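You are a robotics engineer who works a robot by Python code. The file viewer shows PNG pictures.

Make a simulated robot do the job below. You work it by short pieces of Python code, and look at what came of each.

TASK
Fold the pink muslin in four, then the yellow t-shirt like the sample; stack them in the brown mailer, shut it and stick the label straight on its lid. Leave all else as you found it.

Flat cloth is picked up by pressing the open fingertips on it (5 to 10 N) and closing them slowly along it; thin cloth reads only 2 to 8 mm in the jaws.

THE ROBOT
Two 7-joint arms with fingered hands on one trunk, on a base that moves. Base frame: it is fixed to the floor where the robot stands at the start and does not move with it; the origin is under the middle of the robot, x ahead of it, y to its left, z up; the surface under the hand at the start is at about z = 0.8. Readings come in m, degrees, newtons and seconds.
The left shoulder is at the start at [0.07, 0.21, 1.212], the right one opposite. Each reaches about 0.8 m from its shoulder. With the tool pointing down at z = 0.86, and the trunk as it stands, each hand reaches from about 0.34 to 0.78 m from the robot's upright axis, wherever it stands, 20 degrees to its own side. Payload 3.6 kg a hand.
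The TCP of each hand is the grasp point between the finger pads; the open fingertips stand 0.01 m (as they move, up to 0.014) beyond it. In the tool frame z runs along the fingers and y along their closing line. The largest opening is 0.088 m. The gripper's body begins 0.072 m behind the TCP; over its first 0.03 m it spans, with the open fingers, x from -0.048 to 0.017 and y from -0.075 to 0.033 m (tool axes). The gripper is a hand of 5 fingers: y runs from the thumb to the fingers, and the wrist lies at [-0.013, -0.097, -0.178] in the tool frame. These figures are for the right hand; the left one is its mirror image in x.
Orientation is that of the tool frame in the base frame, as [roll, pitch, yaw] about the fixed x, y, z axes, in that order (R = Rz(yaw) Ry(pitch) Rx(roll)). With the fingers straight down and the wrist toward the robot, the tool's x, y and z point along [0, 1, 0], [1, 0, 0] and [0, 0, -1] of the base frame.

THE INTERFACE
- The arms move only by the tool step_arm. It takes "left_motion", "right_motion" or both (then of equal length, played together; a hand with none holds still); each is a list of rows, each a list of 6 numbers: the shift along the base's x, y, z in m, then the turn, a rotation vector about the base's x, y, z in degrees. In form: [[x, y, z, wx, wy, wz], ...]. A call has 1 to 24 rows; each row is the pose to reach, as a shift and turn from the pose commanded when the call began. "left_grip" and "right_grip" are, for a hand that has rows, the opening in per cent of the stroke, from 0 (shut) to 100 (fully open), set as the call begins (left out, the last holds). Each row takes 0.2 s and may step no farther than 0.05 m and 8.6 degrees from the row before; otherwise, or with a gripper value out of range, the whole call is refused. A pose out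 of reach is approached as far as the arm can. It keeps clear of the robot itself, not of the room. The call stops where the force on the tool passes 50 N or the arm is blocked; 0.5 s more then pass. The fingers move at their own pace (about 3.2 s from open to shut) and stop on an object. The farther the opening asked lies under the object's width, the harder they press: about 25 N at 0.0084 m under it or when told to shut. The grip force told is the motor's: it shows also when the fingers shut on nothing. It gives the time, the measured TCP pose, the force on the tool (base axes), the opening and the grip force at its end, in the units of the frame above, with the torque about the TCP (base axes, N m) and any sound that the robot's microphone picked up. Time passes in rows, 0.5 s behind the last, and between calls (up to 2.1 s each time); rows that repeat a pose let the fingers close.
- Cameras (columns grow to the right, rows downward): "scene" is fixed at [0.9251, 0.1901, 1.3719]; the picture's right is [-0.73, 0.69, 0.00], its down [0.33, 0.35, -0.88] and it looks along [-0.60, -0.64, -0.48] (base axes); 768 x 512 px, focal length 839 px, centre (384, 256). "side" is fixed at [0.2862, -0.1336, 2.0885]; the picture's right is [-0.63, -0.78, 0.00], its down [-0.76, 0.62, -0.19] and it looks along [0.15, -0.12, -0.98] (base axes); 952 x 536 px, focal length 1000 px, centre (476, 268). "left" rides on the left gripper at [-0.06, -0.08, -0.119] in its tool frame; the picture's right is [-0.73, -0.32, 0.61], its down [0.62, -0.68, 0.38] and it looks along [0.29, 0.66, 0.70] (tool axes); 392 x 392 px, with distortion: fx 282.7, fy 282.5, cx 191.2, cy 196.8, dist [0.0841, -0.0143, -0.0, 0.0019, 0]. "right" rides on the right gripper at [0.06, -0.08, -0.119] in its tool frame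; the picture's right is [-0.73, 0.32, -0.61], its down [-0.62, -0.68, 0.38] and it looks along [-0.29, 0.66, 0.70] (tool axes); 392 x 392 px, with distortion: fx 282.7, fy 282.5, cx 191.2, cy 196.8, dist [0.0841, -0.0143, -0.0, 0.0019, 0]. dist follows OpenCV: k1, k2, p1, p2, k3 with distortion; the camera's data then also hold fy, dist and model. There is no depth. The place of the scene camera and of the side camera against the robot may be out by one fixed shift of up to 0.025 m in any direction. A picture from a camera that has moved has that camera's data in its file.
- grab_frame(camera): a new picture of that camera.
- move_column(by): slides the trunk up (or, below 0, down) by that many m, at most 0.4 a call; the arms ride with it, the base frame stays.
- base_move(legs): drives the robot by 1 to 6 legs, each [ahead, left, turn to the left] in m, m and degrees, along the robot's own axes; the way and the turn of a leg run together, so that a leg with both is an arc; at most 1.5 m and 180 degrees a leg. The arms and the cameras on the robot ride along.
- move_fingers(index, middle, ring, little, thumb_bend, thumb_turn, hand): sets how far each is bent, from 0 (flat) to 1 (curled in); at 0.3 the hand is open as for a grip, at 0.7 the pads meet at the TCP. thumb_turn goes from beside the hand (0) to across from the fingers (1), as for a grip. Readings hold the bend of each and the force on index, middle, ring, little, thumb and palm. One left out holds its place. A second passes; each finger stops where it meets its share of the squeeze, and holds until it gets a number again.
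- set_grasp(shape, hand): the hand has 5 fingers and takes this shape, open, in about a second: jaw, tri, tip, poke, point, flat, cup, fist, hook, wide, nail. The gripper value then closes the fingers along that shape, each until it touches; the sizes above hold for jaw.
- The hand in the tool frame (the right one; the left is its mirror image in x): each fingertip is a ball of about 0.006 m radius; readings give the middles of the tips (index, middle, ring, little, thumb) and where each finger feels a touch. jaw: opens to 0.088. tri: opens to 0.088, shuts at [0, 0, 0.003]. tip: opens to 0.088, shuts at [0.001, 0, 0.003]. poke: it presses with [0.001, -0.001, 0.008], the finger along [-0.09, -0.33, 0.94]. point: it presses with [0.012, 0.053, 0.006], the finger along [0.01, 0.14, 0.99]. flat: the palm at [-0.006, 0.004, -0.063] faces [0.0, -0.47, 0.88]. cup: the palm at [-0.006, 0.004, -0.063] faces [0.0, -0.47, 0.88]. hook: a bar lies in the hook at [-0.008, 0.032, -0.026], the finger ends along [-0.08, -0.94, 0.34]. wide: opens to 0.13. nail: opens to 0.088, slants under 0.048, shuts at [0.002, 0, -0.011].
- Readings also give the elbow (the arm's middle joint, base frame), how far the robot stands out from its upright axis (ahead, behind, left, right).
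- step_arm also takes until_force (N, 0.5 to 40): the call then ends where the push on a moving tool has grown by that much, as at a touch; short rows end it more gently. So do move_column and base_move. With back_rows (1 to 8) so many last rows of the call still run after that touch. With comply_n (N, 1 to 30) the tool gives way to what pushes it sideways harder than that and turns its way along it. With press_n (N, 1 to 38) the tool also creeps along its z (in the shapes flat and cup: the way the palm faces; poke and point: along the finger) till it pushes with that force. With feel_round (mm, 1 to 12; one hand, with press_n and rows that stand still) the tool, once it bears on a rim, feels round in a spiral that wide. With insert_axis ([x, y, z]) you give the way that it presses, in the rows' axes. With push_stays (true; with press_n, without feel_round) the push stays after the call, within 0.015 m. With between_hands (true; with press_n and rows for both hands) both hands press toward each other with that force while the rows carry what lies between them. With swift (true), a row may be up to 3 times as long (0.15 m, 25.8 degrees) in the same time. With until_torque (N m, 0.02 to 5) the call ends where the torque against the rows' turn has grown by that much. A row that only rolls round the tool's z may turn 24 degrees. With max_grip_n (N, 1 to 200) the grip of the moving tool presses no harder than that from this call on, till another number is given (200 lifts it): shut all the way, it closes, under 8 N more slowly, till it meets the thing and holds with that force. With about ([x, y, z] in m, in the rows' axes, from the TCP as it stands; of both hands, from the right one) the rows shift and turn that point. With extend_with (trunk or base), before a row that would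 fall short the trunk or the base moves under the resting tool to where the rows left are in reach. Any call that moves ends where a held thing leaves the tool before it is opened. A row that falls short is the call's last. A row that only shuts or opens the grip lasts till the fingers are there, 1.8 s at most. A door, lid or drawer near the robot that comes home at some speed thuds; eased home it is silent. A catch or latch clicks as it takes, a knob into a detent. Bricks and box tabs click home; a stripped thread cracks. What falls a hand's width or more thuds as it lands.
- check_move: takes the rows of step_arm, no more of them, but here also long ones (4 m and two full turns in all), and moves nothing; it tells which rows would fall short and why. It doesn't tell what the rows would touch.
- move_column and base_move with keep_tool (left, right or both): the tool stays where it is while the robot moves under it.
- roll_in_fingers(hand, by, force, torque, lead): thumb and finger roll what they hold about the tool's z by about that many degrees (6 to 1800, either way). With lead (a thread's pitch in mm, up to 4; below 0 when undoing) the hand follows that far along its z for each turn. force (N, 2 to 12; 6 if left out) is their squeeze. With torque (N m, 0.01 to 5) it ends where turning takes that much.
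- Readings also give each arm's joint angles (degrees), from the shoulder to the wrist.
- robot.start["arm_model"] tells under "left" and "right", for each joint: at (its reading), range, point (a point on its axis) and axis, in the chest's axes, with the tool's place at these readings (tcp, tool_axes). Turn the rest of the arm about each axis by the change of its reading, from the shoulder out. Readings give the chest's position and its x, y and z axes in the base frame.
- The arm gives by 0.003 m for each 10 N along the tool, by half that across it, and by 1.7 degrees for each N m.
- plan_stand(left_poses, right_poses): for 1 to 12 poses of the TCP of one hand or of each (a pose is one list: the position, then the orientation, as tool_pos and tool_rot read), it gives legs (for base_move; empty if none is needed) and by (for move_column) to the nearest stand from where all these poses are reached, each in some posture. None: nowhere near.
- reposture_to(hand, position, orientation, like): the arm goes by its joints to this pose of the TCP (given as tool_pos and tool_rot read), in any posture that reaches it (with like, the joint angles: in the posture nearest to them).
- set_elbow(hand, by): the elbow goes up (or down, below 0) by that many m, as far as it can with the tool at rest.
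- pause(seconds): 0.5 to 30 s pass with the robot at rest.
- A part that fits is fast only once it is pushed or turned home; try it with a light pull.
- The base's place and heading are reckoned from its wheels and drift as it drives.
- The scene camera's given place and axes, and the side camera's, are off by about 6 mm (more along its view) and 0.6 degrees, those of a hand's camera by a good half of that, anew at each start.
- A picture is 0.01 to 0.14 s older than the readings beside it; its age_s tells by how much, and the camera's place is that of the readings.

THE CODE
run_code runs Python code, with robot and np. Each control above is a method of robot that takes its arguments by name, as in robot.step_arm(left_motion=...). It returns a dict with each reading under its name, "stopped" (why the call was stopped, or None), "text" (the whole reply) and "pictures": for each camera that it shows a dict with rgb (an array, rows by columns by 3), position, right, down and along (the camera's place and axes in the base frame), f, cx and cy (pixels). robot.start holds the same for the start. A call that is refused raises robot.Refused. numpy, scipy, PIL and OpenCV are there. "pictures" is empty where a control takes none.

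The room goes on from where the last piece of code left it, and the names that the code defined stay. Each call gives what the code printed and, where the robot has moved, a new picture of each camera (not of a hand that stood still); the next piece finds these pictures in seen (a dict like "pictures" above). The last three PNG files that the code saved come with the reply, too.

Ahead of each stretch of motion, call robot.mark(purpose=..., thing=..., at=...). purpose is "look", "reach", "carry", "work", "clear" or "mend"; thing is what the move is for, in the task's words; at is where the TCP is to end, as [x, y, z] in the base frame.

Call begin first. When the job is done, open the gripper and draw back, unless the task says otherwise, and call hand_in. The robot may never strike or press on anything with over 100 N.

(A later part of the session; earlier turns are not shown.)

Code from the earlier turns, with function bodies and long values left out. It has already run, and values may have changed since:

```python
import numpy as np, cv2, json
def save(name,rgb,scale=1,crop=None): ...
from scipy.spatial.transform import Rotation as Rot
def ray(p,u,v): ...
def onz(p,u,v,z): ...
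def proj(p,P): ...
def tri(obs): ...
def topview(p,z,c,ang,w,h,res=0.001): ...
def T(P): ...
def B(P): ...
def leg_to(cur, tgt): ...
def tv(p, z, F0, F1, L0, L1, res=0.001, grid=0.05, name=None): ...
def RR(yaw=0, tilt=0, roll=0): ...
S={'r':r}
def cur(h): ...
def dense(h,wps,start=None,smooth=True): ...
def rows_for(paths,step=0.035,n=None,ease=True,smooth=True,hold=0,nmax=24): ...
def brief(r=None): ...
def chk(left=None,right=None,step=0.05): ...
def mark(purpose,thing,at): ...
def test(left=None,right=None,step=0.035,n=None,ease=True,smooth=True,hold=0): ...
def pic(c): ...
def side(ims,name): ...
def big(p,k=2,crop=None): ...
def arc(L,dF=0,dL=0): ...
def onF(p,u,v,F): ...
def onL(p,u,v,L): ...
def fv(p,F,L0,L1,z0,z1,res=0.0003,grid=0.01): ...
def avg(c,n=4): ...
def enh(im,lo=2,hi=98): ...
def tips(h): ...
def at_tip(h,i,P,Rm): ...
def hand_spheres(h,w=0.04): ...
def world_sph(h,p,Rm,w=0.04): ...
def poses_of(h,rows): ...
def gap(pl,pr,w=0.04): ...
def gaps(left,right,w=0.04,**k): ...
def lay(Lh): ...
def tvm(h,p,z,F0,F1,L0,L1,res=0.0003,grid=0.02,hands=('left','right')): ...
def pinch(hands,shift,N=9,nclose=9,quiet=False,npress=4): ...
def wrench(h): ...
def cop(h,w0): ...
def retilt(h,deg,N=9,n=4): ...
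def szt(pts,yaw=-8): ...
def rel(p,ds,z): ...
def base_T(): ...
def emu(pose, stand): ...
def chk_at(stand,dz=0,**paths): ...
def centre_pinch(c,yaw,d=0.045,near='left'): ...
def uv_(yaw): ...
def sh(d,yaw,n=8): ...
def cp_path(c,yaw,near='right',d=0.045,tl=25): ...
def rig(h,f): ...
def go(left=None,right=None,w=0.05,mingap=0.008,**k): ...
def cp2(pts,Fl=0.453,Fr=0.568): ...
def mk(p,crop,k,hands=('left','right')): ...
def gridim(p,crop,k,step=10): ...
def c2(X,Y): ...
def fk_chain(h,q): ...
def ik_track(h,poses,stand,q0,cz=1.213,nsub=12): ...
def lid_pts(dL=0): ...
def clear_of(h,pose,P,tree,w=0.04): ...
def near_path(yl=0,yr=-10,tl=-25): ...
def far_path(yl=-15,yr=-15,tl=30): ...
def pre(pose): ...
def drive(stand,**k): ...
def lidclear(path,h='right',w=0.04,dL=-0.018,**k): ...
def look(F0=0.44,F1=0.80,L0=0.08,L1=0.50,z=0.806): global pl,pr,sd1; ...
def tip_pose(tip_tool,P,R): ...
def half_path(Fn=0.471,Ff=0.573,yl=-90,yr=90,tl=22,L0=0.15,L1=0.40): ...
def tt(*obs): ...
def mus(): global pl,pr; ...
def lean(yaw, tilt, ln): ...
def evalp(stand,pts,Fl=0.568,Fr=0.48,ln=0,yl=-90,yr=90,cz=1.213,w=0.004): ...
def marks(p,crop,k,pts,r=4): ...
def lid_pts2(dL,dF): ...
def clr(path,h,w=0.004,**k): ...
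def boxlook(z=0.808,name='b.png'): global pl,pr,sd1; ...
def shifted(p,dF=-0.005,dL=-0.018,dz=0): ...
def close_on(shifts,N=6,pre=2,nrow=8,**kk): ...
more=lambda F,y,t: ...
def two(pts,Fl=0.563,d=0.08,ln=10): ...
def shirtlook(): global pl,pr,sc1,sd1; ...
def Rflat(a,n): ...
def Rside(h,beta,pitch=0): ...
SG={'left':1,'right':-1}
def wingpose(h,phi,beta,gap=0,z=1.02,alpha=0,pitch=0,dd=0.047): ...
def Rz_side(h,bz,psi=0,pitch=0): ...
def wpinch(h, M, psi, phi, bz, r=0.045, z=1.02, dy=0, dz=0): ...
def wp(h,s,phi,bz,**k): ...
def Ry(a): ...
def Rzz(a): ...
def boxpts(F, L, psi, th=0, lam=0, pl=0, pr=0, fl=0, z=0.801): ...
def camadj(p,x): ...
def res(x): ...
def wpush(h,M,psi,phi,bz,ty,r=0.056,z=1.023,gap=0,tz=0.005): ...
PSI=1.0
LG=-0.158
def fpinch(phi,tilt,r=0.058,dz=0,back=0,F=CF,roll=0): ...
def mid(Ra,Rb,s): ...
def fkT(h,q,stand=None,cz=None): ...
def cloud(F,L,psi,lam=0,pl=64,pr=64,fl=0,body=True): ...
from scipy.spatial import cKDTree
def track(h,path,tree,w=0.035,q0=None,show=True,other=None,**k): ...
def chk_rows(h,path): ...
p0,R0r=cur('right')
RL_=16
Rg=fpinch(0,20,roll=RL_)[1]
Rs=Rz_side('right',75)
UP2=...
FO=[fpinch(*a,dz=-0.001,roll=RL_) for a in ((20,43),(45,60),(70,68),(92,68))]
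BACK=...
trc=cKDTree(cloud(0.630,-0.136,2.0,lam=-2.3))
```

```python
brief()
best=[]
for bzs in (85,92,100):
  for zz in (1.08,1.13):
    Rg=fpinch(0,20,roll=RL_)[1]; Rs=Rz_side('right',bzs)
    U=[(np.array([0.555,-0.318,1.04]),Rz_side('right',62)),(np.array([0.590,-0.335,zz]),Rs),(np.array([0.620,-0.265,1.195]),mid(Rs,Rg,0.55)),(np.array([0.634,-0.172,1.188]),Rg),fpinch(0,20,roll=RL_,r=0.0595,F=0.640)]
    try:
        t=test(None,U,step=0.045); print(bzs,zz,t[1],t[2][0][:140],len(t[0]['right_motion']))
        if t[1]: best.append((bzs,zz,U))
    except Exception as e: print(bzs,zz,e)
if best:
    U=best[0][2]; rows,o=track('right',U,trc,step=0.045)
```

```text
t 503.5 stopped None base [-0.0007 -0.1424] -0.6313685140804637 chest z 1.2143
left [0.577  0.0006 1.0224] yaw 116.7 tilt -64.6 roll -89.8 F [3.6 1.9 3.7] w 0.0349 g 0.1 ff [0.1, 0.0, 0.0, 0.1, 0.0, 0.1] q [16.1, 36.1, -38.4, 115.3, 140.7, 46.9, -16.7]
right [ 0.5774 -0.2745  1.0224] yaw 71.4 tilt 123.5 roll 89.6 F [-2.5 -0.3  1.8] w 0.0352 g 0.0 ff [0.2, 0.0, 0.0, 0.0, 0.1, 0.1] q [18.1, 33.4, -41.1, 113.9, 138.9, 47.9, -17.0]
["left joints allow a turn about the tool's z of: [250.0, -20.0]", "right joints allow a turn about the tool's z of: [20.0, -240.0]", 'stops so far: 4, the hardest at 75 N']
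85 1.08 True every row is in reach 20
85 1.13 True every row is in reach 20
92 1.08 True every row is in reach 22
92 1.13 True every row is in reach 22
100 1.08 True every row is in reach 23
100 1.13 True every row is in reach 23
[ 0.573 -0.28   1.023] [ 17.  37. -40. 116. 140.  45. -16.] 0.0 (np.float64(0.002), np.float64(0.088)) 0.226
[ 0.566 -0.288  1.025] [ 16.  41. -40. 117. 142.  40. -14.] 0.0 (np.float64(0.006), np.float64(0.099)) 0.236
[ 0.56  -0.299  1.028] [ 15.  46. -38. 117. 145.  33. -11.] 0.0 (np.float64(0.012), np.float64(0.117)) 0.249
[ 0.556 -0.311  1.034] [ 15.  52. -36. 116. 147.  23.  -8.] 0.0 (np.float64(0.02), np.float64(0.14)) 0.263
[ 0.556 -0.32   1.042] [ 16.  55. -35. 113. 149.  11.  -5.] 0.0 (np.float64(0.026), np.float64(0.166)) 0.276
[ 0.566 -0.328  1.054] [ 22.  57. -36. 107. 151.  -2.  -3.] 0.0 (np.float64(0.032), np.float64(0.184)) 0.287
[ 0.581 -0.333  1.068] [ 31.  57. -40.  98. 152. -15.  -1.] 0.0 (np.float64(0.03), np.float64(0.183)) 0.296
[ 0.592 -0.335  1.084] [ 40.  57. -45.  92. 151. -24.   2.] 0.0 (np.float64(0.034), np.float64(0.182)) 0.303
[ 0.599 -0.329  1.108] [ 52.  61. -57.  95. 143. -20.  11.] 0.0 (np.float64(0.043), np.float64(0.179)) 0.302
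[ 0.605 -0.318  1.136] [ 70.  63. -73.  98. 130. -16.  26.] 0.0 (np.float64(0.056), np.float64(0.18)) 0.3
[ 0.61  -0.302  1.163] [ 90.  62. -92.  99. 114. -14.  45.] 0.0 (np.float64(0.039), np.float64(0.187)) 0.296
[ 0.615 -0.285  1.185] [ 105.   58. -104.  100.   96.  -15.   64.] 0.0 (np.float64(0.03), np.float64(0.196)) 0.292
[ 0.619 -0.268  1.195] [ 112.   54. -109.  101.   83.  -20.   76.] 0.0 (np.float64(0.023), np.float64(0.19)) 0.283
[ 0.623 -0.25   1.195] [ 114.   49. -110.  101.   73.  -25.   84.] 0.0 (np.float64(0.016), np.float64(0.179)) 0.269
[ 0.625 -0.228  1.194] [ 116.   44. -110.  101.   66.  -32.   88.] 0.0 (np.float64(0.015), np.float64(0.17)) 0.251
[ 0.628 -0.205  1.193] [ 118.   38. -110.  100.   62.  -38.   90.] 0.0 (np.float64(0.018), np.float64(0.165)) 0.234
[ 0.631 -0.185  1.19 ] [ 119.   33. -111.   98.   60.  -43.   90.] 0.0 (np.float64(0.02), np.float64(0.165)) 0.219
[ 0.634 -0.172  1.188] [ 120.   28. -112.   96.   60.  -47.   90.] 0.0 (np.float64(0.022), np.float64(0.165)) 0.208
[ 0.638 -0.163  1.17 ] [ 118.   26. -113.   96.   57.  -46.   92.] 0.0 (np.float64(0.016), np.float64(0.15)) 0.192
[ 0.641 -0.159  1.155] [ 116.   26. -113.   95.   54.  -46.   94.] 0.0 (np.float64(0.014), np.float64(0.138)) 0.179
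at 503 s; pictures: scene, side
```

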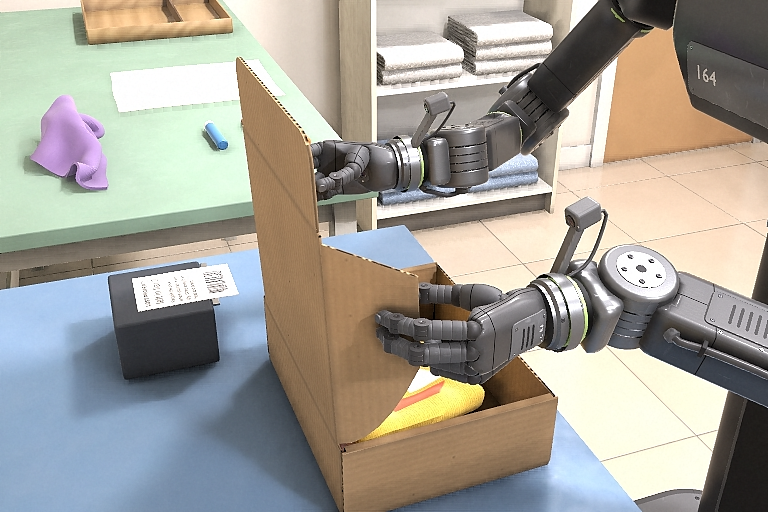

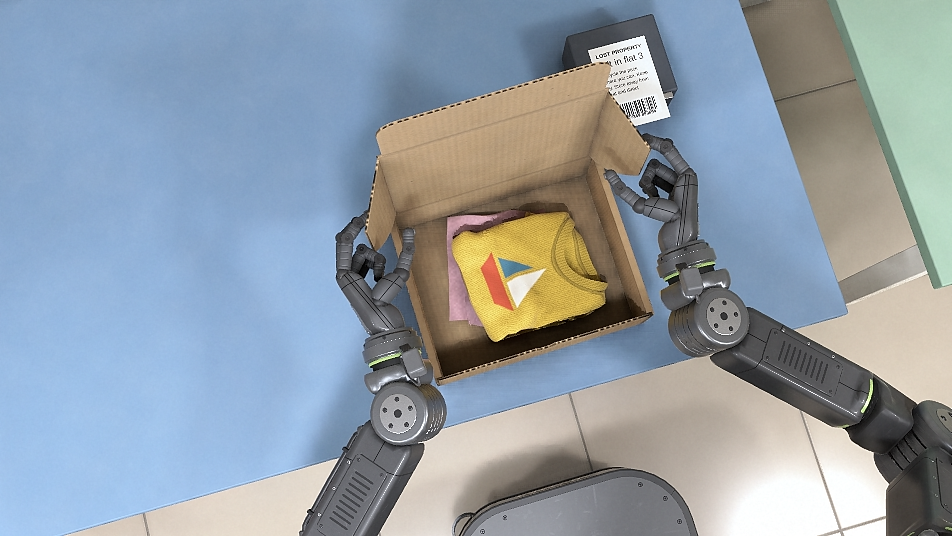

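```python
U=[b for b in best if b[0]==92 and b[1]==1.08][0][2]
assert abs(S['r']['time']-503.5)<0.2
mark('reach','brown mailer',U[-1][0])
r=go(None,U,step=0.045)
print(tips('right'))
```

```text
t 508.3 stopped None base [-0.0007 -0.1424] -0.6313685140804637 chest z 1.2138
left [0.5771 0.001  1.0226] yaw 116.7 tilt -64.6 roll -89.8 F [3.8 1.1 3.8] w 0.0349 g 0.1 ff [0.1, 0.2, 0.0, 0.0, 0.0, 0.0] q [16.1, 36.1, -38.4, 115.5, 140.9, 47.1, -16.8]
right [ 0.6405 -0.158   1.1549] yaw 6.3 tilt 20.7 roll 15.0 F [-1.8  0.1  1.9] w 0.0352 g 0.0 ff [0.0, 0.1, 0.0, 0.0, 0.0, 0.0] q [94.1, 27.7, -83.6, 94.1, 45.5, -62.4, 77.8]
["right joints allow a turn about the tool's z of: [90.0, -40.0]", 'stops so far: 4, the hardest at 75 N']
[[ 0.6622 -0.1485  1.1622]
 [ 0.6655 -0.1647  1.1578]
 [ 0.6222 -0.1909  1.1895]
 [ 0.6205 -0.2024  1.1918]
 [ 0.619  -0.1572  1.1441]]
at 508 s; pictures: scene, right, side
```

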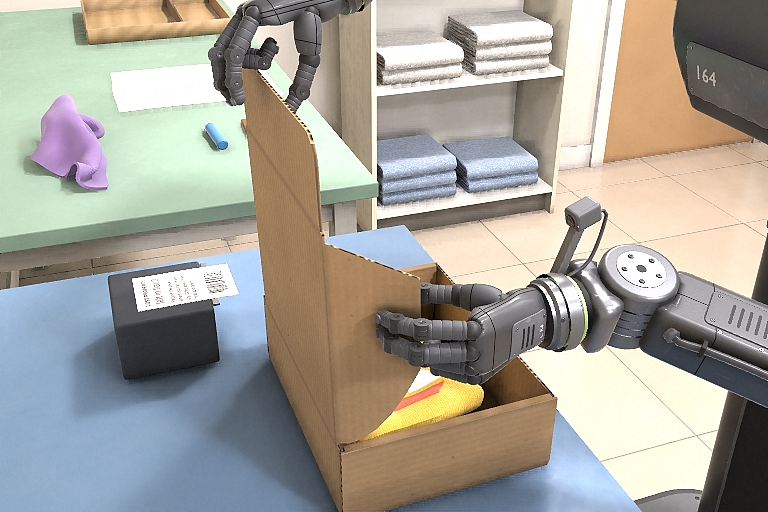

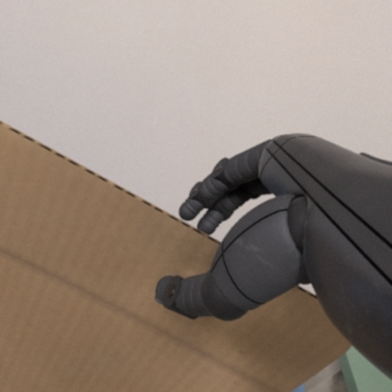

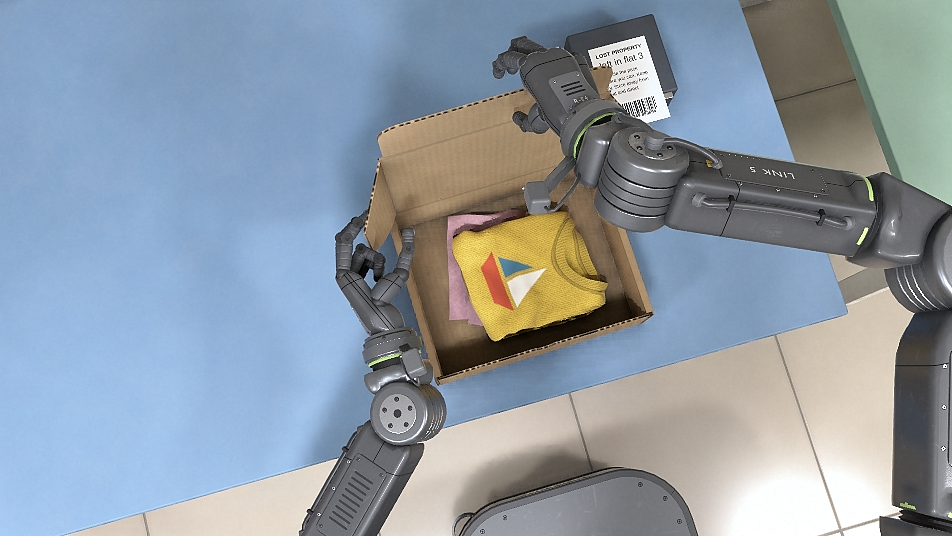

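```python
sd7=avg('side',3); s7=shifted(sd7,-0.006,-0.019)
for nm,(u,v,z) in dict(tl=(395,125,1.166),tm=(520,90,1.166),cl=(381,158,1.092)).items(): print(nm,np.round(T(onz(s7,u,v,z)),4))
mark('reach','brown mailer',fpinch(0,20,roll=RL_,r=0.056,F=0.6375)[0])
r=go(None,[fpinch(0,20,roll=RL_,r=0.056,F=0.6375)],n=3,hold=4,right_grip=0,max_grip_n=22)
print(r.get('right_touch'),r['right_wrist_torque']); print(tips('right'))
```

```text
tl [ 0.6359 -0.0382  1.166 ]
tm [ 0.6376 -0.1643  1.166 ]
cl [ 0.6314 -0.0159  1.092 ]
t 510.3 stopped None base [-0.0007 -0.1424] -0.6313685140804637 chest z 1.2138
left [0.5771 0.0009 1.0226] yaw 116.7 tilt -64.6 roll -89.8 F [3.6 1.5 3.9] w 0.0349 g 0.0 ff [0.2, 0.3, 0.1, 0.0, 0.0, 0.1] q [16.1, 36.1, -38.4, 115.5, 140.9, 47.1, -16.8]
right [ 0.639  -0.1594  1.1514] yaw 6.7 tilt 20.5 roll 14.9 F [-1.2  0.   1.2] w 0.0019 g 17.0 ff [12.2, 5.9, 0.1, 0.1, 18.4, 0.1] q [93.8, 28.1, -83.6, 94.5, 45.6, -62.1, 77.3]
["right joints allow a turn about the tool's z of: [100.0, -40.0]", 'stops so far: 4, the hardest at 75 N']
[[0.0099, -0.0004, 0.001], [-0.005, -0.0006, 0.0], None, None, [0.0012, -0.0039, 0.0032]] [-0.12, 0.15, -0.17]
[[ 0.6414 -0.1489  1.1528]
 [ 0.6411 -0.1662  1.149 ]
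 [ 0.6198 -0.1938  1.189 ]
 [ 0.6182 -0.2037  1.1918]
 [ 0.6322 -0.1583  1.1482]]
at 510 s; pictures: scene, right, side
```

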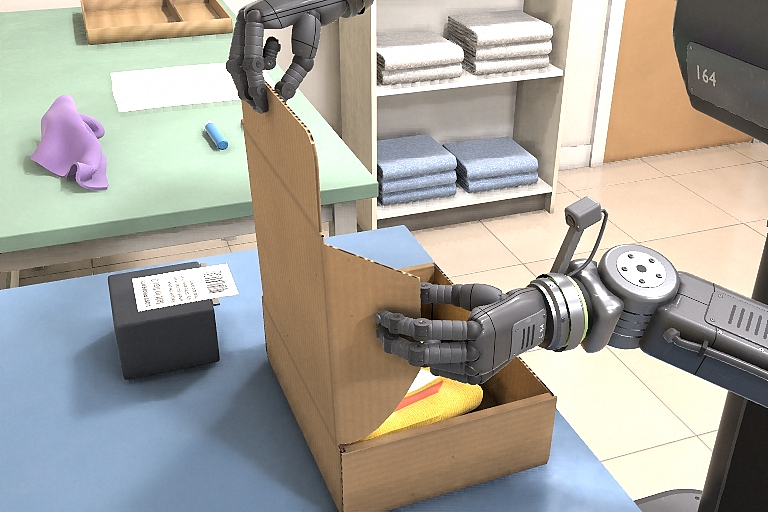

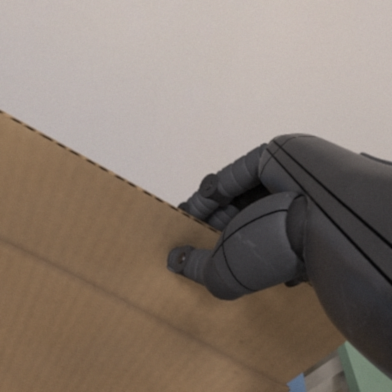

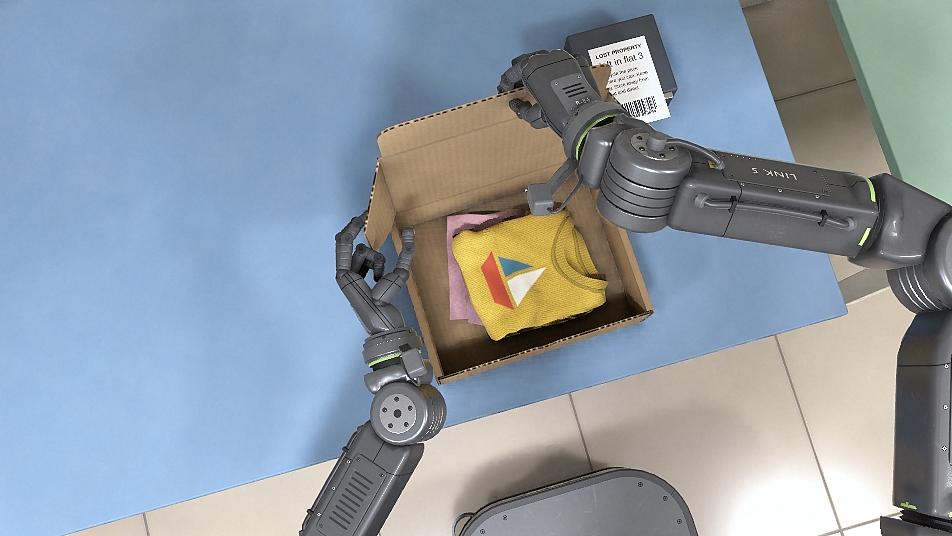

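```python
RF=0.056
FO=[fpinch(ph,tl,r=RF,dz=dz,roll=RL_,F=F_) for ph,tl,dz,F_ in ((8,34,-0.0007,0.6365),(25,50,-0.0015,0.635),(48,62,-0.002,0.634))]
t=test(None,FO,n=11); print(t[1:]); assert t[1]
mark('work','brown mailer',FO[-1][0])
r=go(None,FO,n=11,until_force=25)
print(r.get('right_touch'),r['right_wrist_torque'])
```

```text
(True, ['every row is in reach'])
t 513.8 stopped None base [-0.0007 -0.1424] -0.6313685140804637 chest z 1.2148
left [0.5757 0.001  1.0231] yaw 116.7 tilt -64.6 roll -89.8 F [3.  1.8 4.3] w 0.0349 g 0.1 ff [0.0, 0.0, 0.8, 0.0, 0.0, 0.1] q [16.1, 35.9, -38.3, 115.1, 140.8, 46.8, -16.8]
right [ 0.5884 -0.1597  1.1371] yaw 15.1 tilt 63.5 roll 7.3 F [-2.6  0.1 13.9] w 0.0022 g 21.8 ff [11.2, 11.2, 9.2, 0.0, 14.6, 0.0] q [75.6, 34.6, -90.3, 116.0, -26.6, -68.6, 104.3]
["right joints allow a turn about the tool's z of: [60.0, -310.0]", 'stops so far: 4, the hardest at 75 N']
[[0.0075, 0.0021, 0.0017], [-0.0069, 0.0013, 0.0014], [-0.0261, 0.0086, -0.0273], None, [0.0004, -0.0019, 0.0017]] [-0.25, 0.33, -0.18]
at 514 s; pictures: scene, right, side
```

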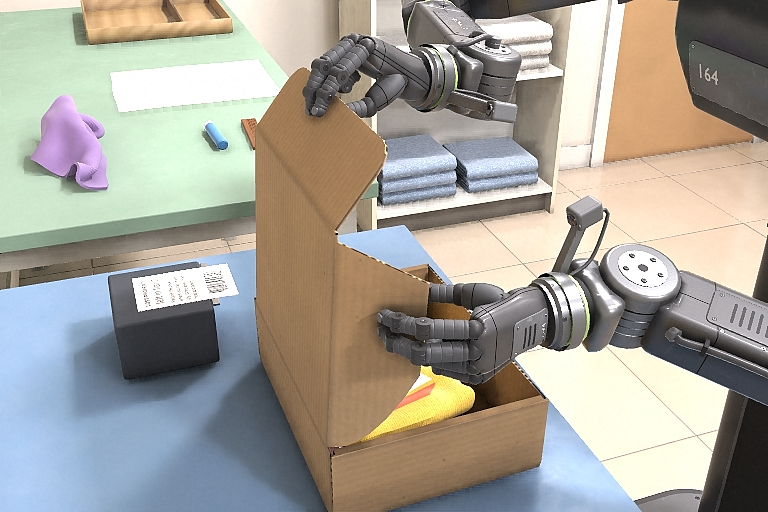

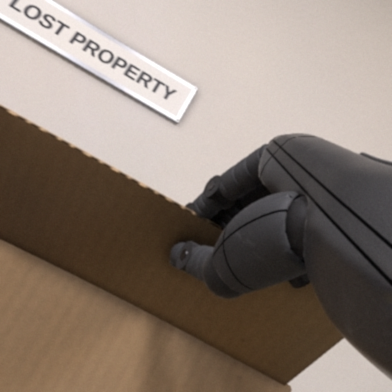

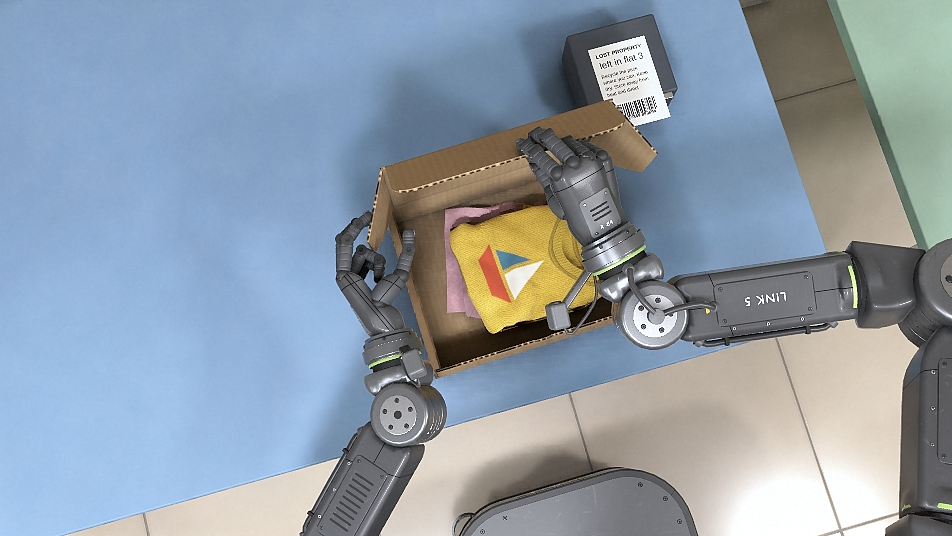

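```python
def fpush(phi,tilt,ty,r=0.054,F=0.628,z=1.090,gap=0):
    f=np.radians(phi); R=fpinch(0,tilt,roll=RL_)[1]
    p=np.array([F,LG,z])+Rzz(PSI)@(r*np.array([-np.sin(f),0,np.cos(f)])+(0.0065+gap)*np.array([np.cos(f),0,np.sin(f)]))
    return tip_pose([0,ty,0.003],p,R)
FO=[fpinch(70,68,r=0.055,dz=-0.002,roll=RL_,F=0.630)]
t=test(None,FO,n=4); print(t[1:]); assert t[1]
mark('work','brown mailer',fpush(112,60,0.0195)[0])
r=go(None,FO,n=4,until_force=25,ease=False)
if r['stopped'] is None and abs(T(r['right_ft_force'])[2])<22:
    FO=[fpush(92,66,0.011),fpush(112,60,0.0195,r=0.052)]
    t=test(None,FO,n=7); print(t[1:],[gap(cur('left'),p,0.03) for p in FO]); assert t[1]
    r=go(None,FO,n=7,right_grip=32,ease=False)
print(r.get('right_touch'),r['right_wrist_torque'])
```

```text
(True, ['every row is in reach'])
t 515.5 stopped None base [-0.0007 -0.1424] -0.6313685140804637 chest z 1.2148
left [0.5764 0.001  1.0229] yaw 116.7 tilt -64.6 roll -89.8 F [3.5 2.2 4.5] w 0.0349 g 0.1 ff [0.0, 0.4, 0.0, 0.0, 0.0, 0.1] q [16.0, 36.0, -38.3, 115.2, 140.7, 46.8, -16.8]
right [ 0.5762 -0.159   1.1086] yaw 16.6 tilt 68.9 roll 6.1 F [-2.1 -0.2  8.7] w 0.0022 g 22.2 ff [11.8, 11.1, 0.0, 0.0, 16.8, 0.0] q [69.7, 34.7, -92.7, 115.1, -40.6, -69.4, 108.8]
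["right joints allow a turn about the tool's z of: [70.0, -290.0]", 'stops so far: 4, the hardest at 75 N']
(True, ['every row is in reach']) [(0.099, 0, 2), (0.097, 0, 2)]
t 517.5 stopped None base [-0.0007 -0.1424] -0.6313685140804637 chest z 1.2137
left [0.5765 0.0005 1.0229] yaw 116.7 tilt -64.6 roll -89.8 F [3.8 1.5 4.3] w 0.0346 g 0.0 ff [0.0, 0.0, 0.1, 0.0, 0.1, 0.0] q [16.1, 36.0, -38.3, 115.3, 140.9, 46.9, -16.9]
right [ 0.566  -0.1609  1.0604] yaw 14.9 tilt 61.1 roll 7.7 F [-1.5 -1.   6.8] w 0.0294 g 0.0 ff [0.0, 5.1, 0.0, 0.0, 0.0, 0.1] q [64.1, 34.8, -90.7, 115.9, -36.5, -68.9, 105.9]
["right joints allow a turn about the tool's z of: [60.0, -290.0]", 'stops so far: 4, the hardest at 75 N']
[None, [-0.0109, 0.0215, 0.0091], None, None, None] [-0.16, 0.13, -0.02]
at 518 s; pictures: scene, right, side
```

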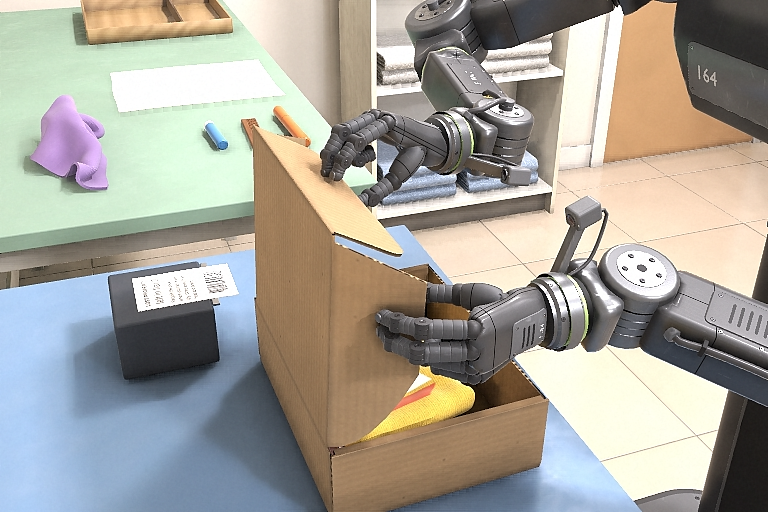

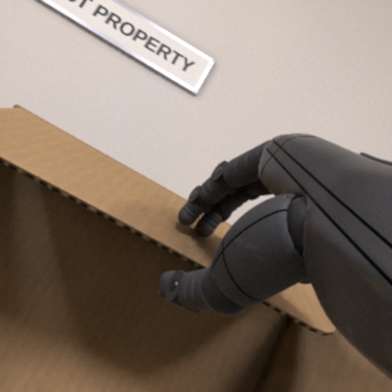

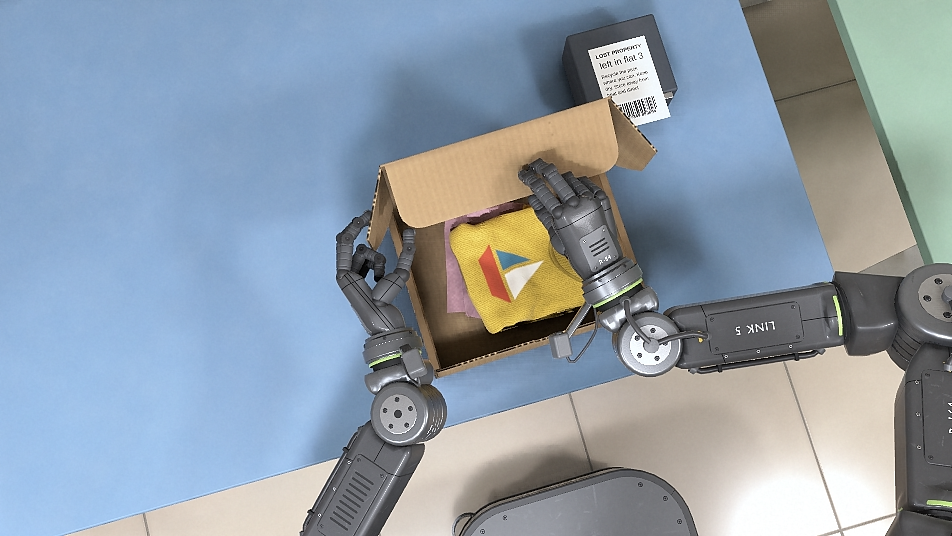

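```python
sd8=avg('side',3); s8=shifted(sd8,-0.006,-0.019)
for nm,(u,v,z) in dict(FL=(436,377,.889),wR=(657,150,1.062),wL=(369,233,1.062),cl=(382,166,1.092),cr=(610,98,1.092)).items(): print(nm,np.round(T(onz(s8,u,v,z)),4))
HB=np.array([0.634,-0.136,0.889]); PSB=1.0
def lidpt(s,d,l,lam,H=None,psi=None):
    H=HB if H is None else H; psi=PSB if psi is None else psi
    return H+Rzz(psi)@Ry(-lam)@np.array([-d,l,s])
def wlow(h,lam,phi,bz,s=0.15,r=0.055,dz=0,pitch=0,back=0,ty=-0.002):
    f=np.radians(phi); p=lidpt(s,r*np.sin(f),SG[h]*(0.1245+r*np.cos(f)),lam)+[0,0,dz]
    R=Rzz(PSB)@Ry(pitch)@Rz_side(h,bz)
    return tip_pose([0,ty,0.003+back],p,R)
def chk2(Lp,Rp):
    rows={}
    for h,path in (('left',Lp),('right',Rp)):
        p0,Ra=cur(h); rows[h+'_motion']=[list(B(p-p0))+list(B(Rot.from_matrix(R@Ra.T).as_rotvec(degrees=True))) for p,R in path]
    c=robot.check_move(**rows); return [l for l in c['text'].split('\n') if 'fingertips' not in l]
Rf=cur('right')[1]; Rw=Rz_side('right',28,PSB)
BACK=[fpush(88,62,0.0195,r=0.055),fpush(66,62,0.0195,r=0.066),(np.array([0.545,-0.19,1.125]),mid(Rf,Rw,0.15)),(np.array([0.525,-0.26,1.085]),mid(Rf,Rw,0.65)),wlow('right',0,62,28,back=0.032,ty=0)]
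for bz in (17,20,23):
    LOW={h:[wlow(h,0,62,28),wlow(h,0,97,bz),wlow(h,15,97,bz),wlow(h,30,97,bz),wlow(h,45,95,bz+2)] for h in ('left','right')}
    print(bz,[gap(a,b,0.004) for a,b in zip(LOW['left'],LOW['right'])])
    print(chk2([cur('left')]*5+LOW['left'],BACK+LOW['right']))
print([np.round(p[0],3) for p in BACK+LOW['right']])
```

```text
FL [ 0.4156 -0.008   0.889 ]
wR [ 0.5701 -0.3019  1.062 ]
wL [0.5651 0.0173 1.062 ]
cl [ 0.6228 -0.0147  1.092 ]
cr [ 0.6299 -0.2636  1.092 ]
17 [(0.187, 0, 0), (0.044, 0, 0), (0.044, 0, 0), (0.044, 0, 0), (0.062, 0, 0)]
['every row is in reach']
20 [(0.187, 0, 0), (0.065, 0, 0), (0.065, 0, 0), (0.065, 0, 0), (0.083, 0, 0)]
['every row is in reach']
23 [(0.187, 0, 0), (0.086, 0, 0), (0.086, 0, 0), (0.086, 0, 0), (0.104, 0, 0)]
['every row is in reach']
[array([ 0.562, -0.16 ,  1.083]), array([ 0.559, -0.16 ,  1.107]), array([ 0.545, -0.19 ,  1.125]), array([ 0.525, -0.26 ,  1.085]), array([ 0.557, -0.304,  1.039]), array([ 0.586, -0.29 ,  1.039]), array([ 0.58 , -0.258,  1.039]), array([ 0.543, -0.258,  1.02 ]), array([ 0.512, -0.259,  0.992]), array([ 0.489, -0.261,  0.956])]
at 518 s; pictures: scene, side
```

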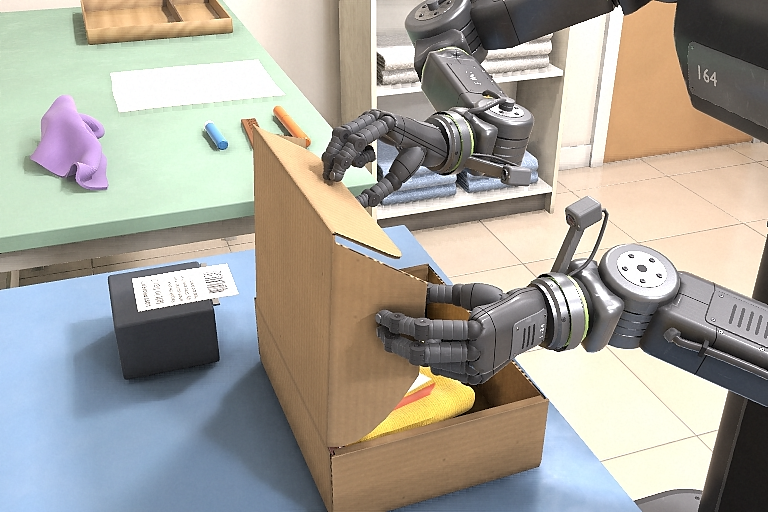

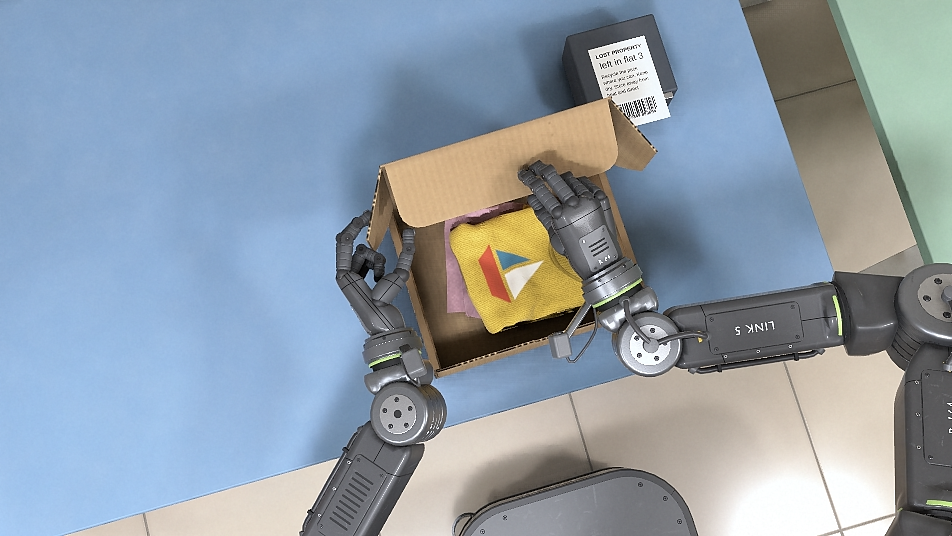

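```python
Rw=Rz_side('right',30,PSB)
BACK=[fpush(88,62,0.0195,r=0.055),fpush(66,62,0.0195,r=0.066),(np.array([0.540,-0.18,1.122]),mid(Rf,Rw,0.12)),(np.array([0.525,-0.26,1.085]),mid(Rf,Rw,0.65)),wlow('right',0,58,30,back=0.034,ty=0)]
t=test(None,BACK,step=0.028); print(t[1:],len(t[0]['right_motion'])); assert t[1]
print(min(gap(cur('left'),p,0.035)[0] for p in poses_of('right',t[0]['right_motion'])))
mark('reach','brown mailer',BACK[-1][0])
r=go(None,BACK,step=0.028)
sd9=avg('side',3); rt9=avg('right',3); lf9=avg('left',3); s9=shifted(sd9,-0.006,-0.019)
side([gridim(sd9,(330,50,720,400),3)],'a.png'); side([gridim(lf9,(0,0,392,392),2),gridim(rt9,(0,0,392,392),2)],'b.png')
```

```text
(True, ['every row is in reach']) 23
0.098
t 523.0 stopped None base [-0.0007 -0.1424] -0.6313685140804637 chest z 1.2136
left [0.5769 0.0007 1.0227] yaw 116.7 tilt -64.6 roll -89.8 F [4.6 2.3 4.4] w 0.0349 g 0.0 ff [0.0, 0.2, 0.0, 0.0, 0.0, 0.0] q [16.1, 36.0, -38.3, 115.3, 141.0, 46.9, -17.0]
right [ 0.5598 -0.3093  1.0367] yaw -91.9 tilt -33.5 roll 89.6 F [-1.9 -0.4  2.1] w 0.0275 g 0.1 ff [0.0, 0.0, 0.1, 0.0, 0.0, 0.0] q [13.5, 34.8, -35.9, 120.4, -39.5, -54.3, 159.2]
["right joints allow a turn about the tool's z of: [90.0, -290.0]", 'stops so far: 4, the hardest at 75 N']
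at 523 s; pictures: scene, right, side, a.png, b.png
```

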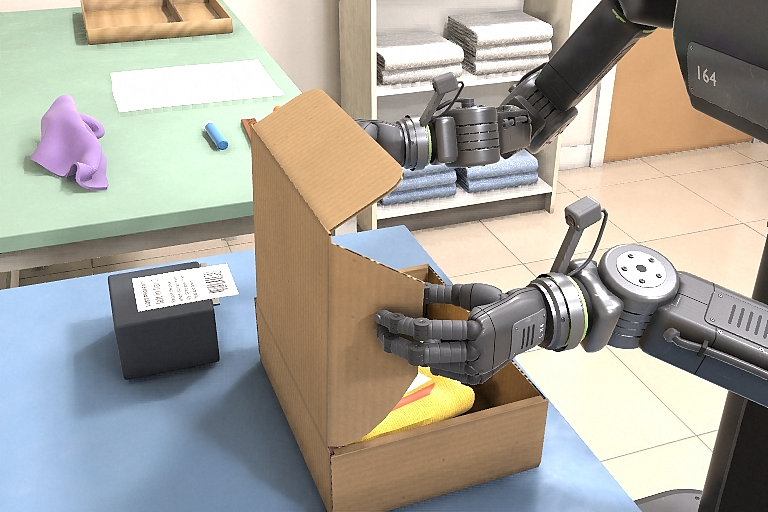

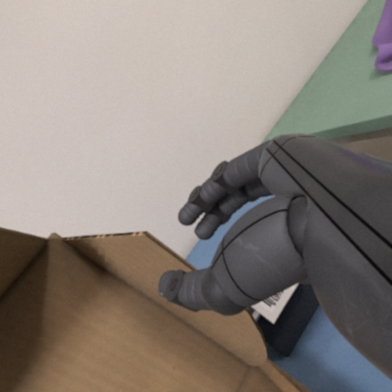

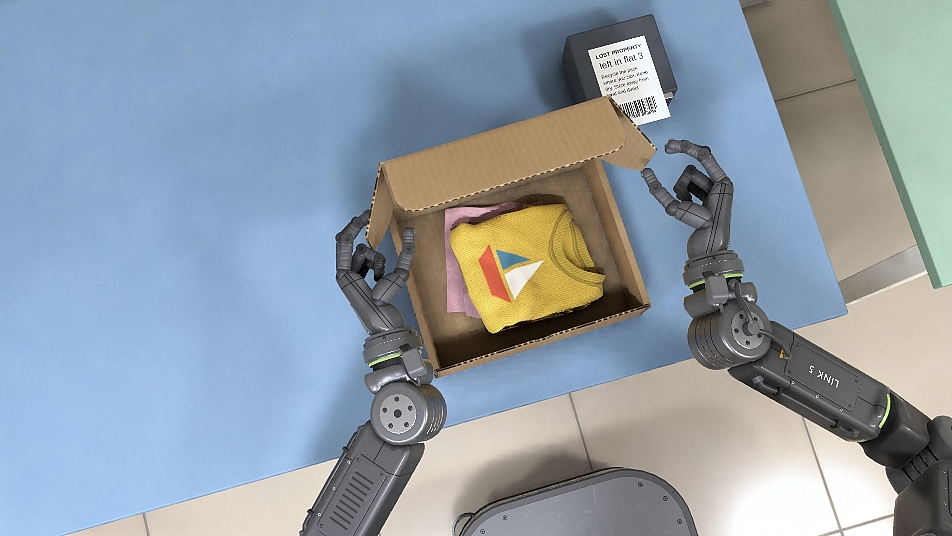

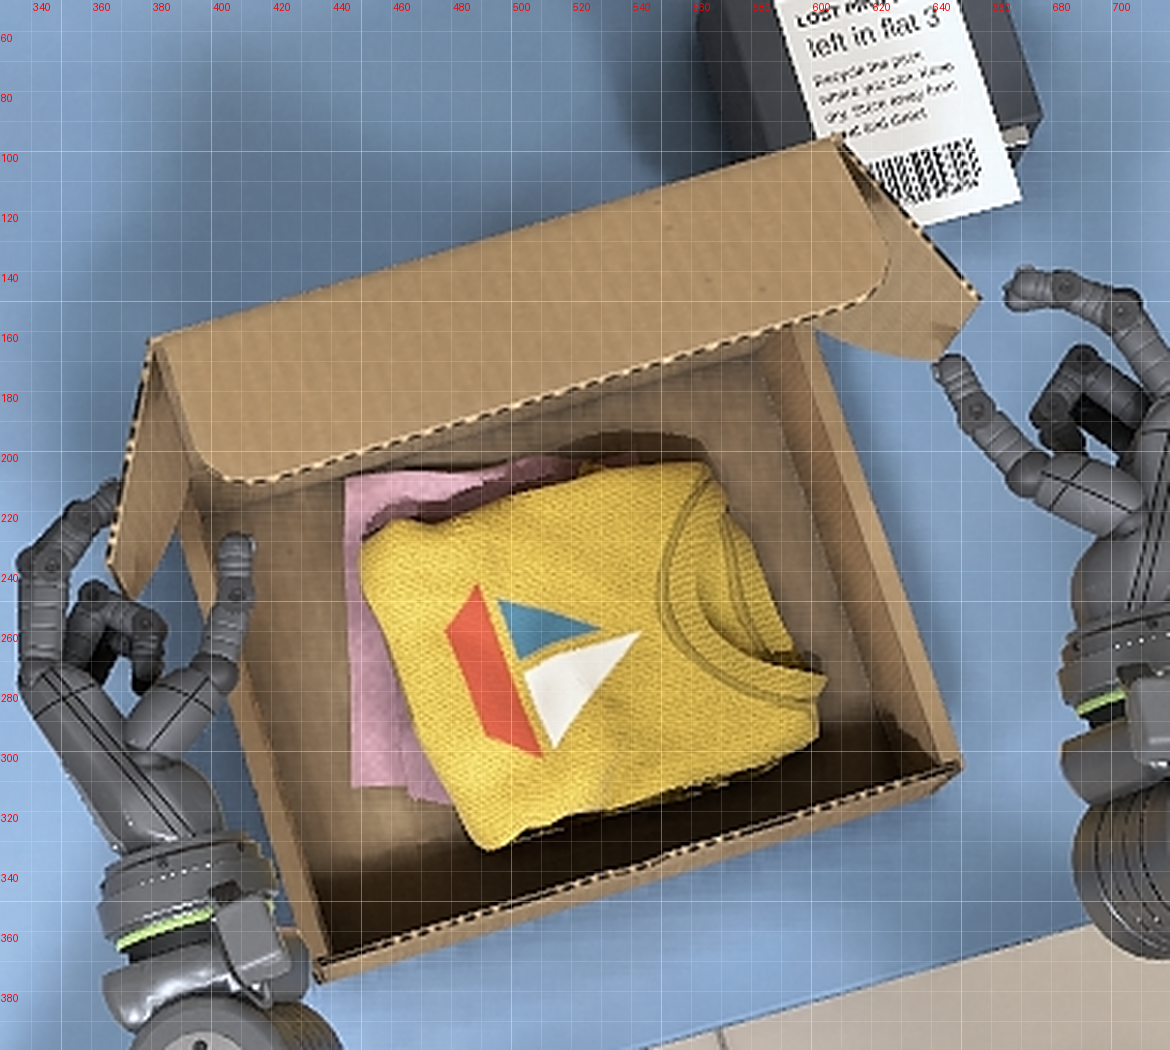

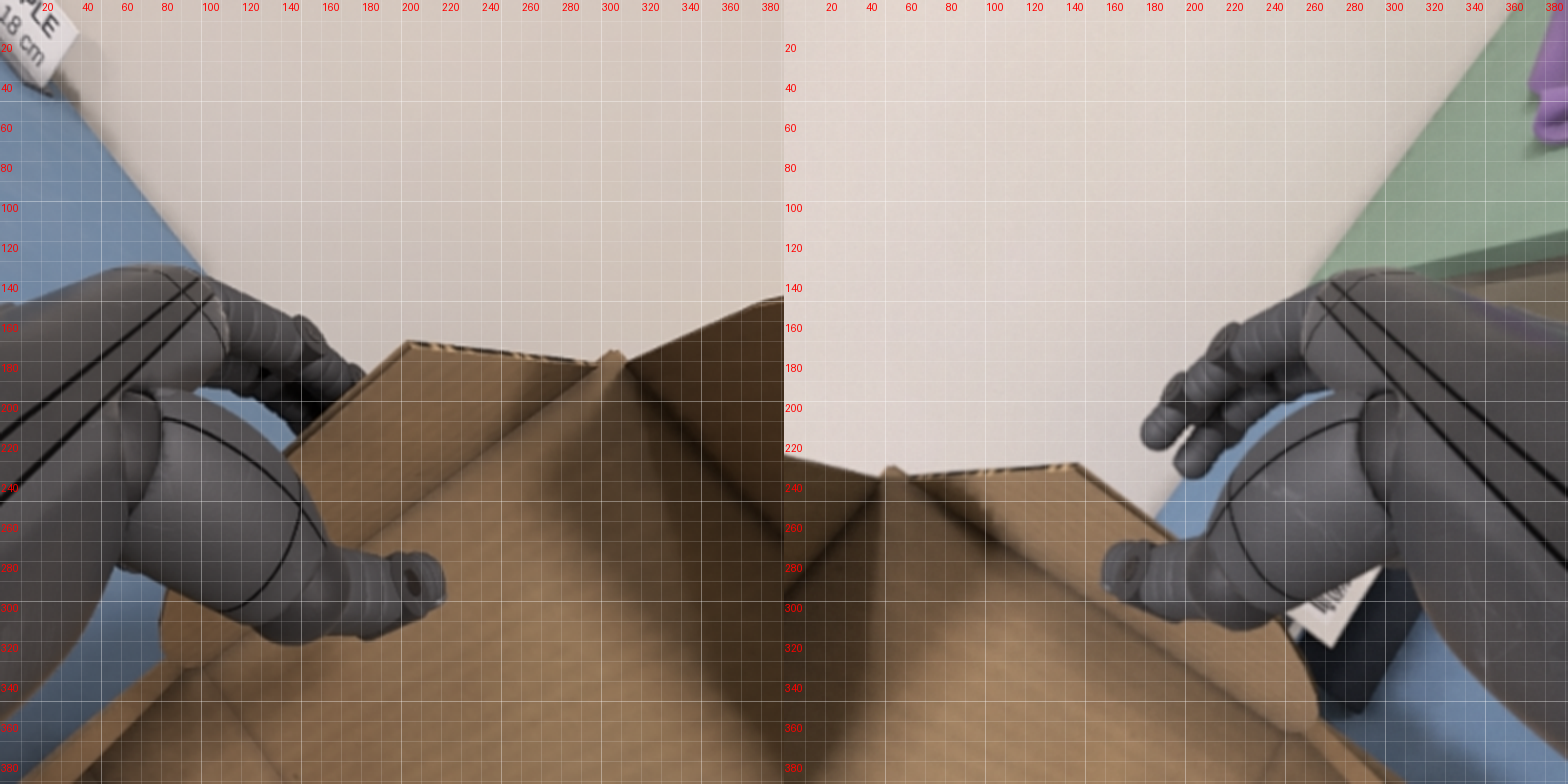

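```python
for nm,(u,v,z) in dict(FL=(435.5,377.5,.889),FR=(651,305,.889),cl=(379,163,1.092),cr=(609,94.5,1.092)).items(): print(nm,np.round(T(onz(s9,u,v,z)),4))
print('wR',tt((s9,656,149),(rt9,146.5,231.5)),'cR',tt((s9,609,94.5),(rt9,54,233)))
print('wL',tt((s9,366,232),(lf9,204,170)),'cL',tt((s9,379,163),(lf9,307,175)))
print(tips('left')[[0,1,4]],tips('right')[[0,1,4]])
```

```text
FL [ 0.4152 -0.0073  0.889 ]
FR [ 0.4293 -0.2819  0.889 ]
cl [ 0.6268 -0.0126  1.092 ]
cr [ 0.6339 -0.2638  1.092 ]
wR (array([ 0.5725, -0.3034,  1.0584]), array([0.0012, 0.0012])) cR (array([ 0.634 , -0.2651,  1.0932]), array([0.0016, 0.0016]))
wL (array([0.5678, 0.0254, 1.0561]), array([0.0051, 0.0051])) cL (array([ 0.6271, -0.0094,  1.0919]), array([0.0032, 0.0032]))
[[ 0.5936  0.0178  1.0287]
 [ 0.5937  0.0178  1.0142]
 [ 0.5646 -0.0206  1.0226]] [[ 0.5727 -0.3245  1.0438]
 [ 0.5735 -0.3248  1.0302]
 [ 0.5513 -0.2896  1.0367]]
at 523 s; pictures: none, as the robot has not moved
```

```python
HB=np.array([0.631,-0.138,0.889]); PSB=1.8
Lp=[wlow('left',0,60,28)]; Rp=[wlow('right',0,60,28)]
print(Lp[0][0],Rp[0][0])
mark('reach','brown mailer',Rp[-1][0])
r=go(Lp,Rp,n=5,hold=3,w=0.03,left_grip=0,right_grip=0,max_grip_n=12)
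print(r.get('left_touch'),r.get('right_touch'))
```

```text
[0.5768 0.0155 1.039 ] [ 0.5866 -0.2946  1.039 ]
t 525.9 stopped None base [-0.0007 -0.1424] -0.6313685140804637 chest z 1.2142
left [0.5768 0.0154 1.0388] yaw 140.2 tilt -76.1 roll -89.6 F [4.5 1.9 4. ] w 0.0051 g 12.1 ff [9.4, 0.0, 0.1, 0.0, 8.5, 0.0] q [16.5, 30.3, -37.4, 117.1, 137.1, 60.6, -21.2]
right [ 0.5867 -0.2947  1.0386] yaw -150.1 tilt -90.0 roll 89.9 F [-2.4 -1.3  1.7] w 0.0 g 11.7 ff [6.2, 6.0, 0.1, 0.0, 11.7, 0.0] q [14.3, 24.5, -31.5, 114.5, -40.9, -50.8, 151.8]
["left joints allow a turn about the tool's z of: [240.0, -30.0]", "right joints allow a turn about the tool's z of: [90.0, -300.0]", 'stops so far: 4, the hardest at 75 N']
[[-0.0091, 0.0045, 0.0042], None, None, None, [-0.001, 0.0009, 0.0006]] [[0.0078, 0.0011, 0.0037], [-0.007, 0.0018, 0.0036], None, None, [-0.0005, -0.0007, 0.0017]]
at 526 s; pictures: scene, right, left, side
```

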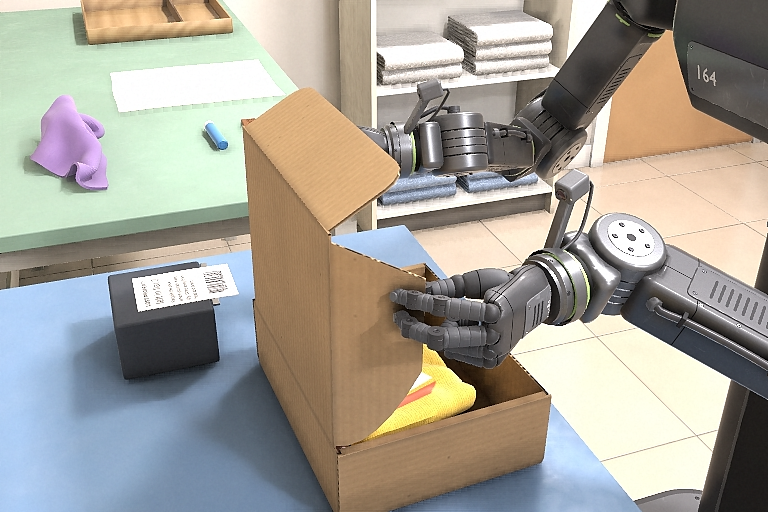

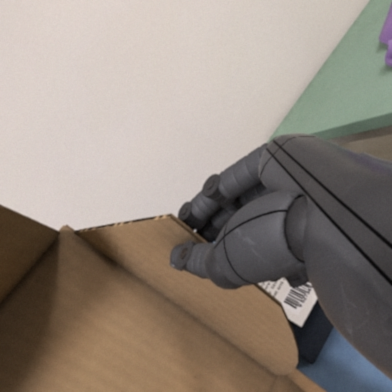

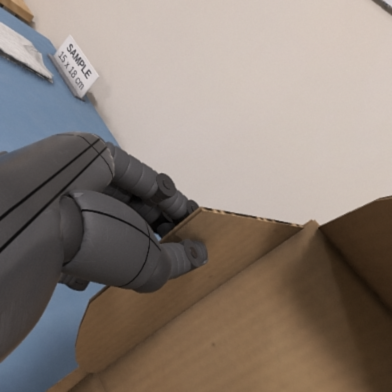

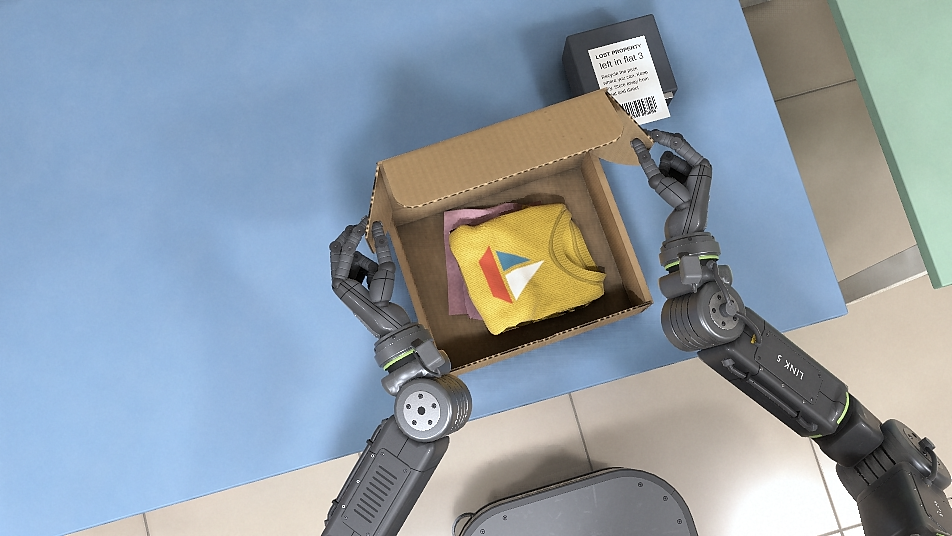

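```python
sd10=avg('side',3); rt10=avg('right',3); lf10=avg('left',3); s10=shifted(sd10,-0.006,-0.019)
side([gridim(sd10,(330,140,430,300),5),gridim(sd10,(590,70,720,230),5)],'a.png'); side([gridim(lf10,(60,160,340,390),2.6),gridim(rt10,(50,160,330,390),2.6)],'b.png')
def edge_dist(pic,h,uv):
    p,R=cur(h); o,d=ray(pic,*uv); o=T(o); d=T(d); n=R[:,1]; c=p+R@np.array([0,0.001 if h=='right' else 0.002,0.003])
    X=o+d*((c-o)@n)/(d@n); return np.round(R.T@(X-p),4),np.round(X,4)
print(edge_dist(rt10,'right',(170,215)),edge_dist(rt10,'right',(283,305)))
print(edge_dist(lf10,'left',(201,208)),edge_dist(lf10,'left',(92,300)))
for nm,(u,v,z) in dict(FR=(652,303,.889),cl=(378,162,1.092),cr=(605,88,1.092)).items(): print(nm,np.round(T(onz(s10,u,v,z)),4))
print(tips('left')[[0,1,4]],tips('right')[[0,1,4]])
```

```text
(array([ 0.0239,  0.001 , -0.0134]), array([ 0.5756, -0.3023,  1.0625])) (array([-0.0588,  0.001 , -0.0152]), array([ 0.574 , -0.3031,  0.9798]))
(array([-0.0227,  0.002 , -0.0239]), array([0.5563, 0.0277, 1.0615])) (array([ 0.0573,  0.002 , -0.023 ]), array([0.5567, 0.0269, 0.9815]))
FR [ 0.4313 -0.2838  0.889 ]
cl [ 0.6281 -0.0118  1.092 ]
cr [ 0.6419 -0.2618  1.092 ]
[[0.5839 0.0201 1.0477]
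 [0.5827 0.0247 1.0303]
 [0.5766 0.0116 1.0397]] [[ 0.5925 -0.2988  1.046 ]
 [ 0.5921 -0.2984  1.0312]
 [ 0.5868 -0.2896  1.0384]]
at 526 s; pictures: a.png, b.png
```

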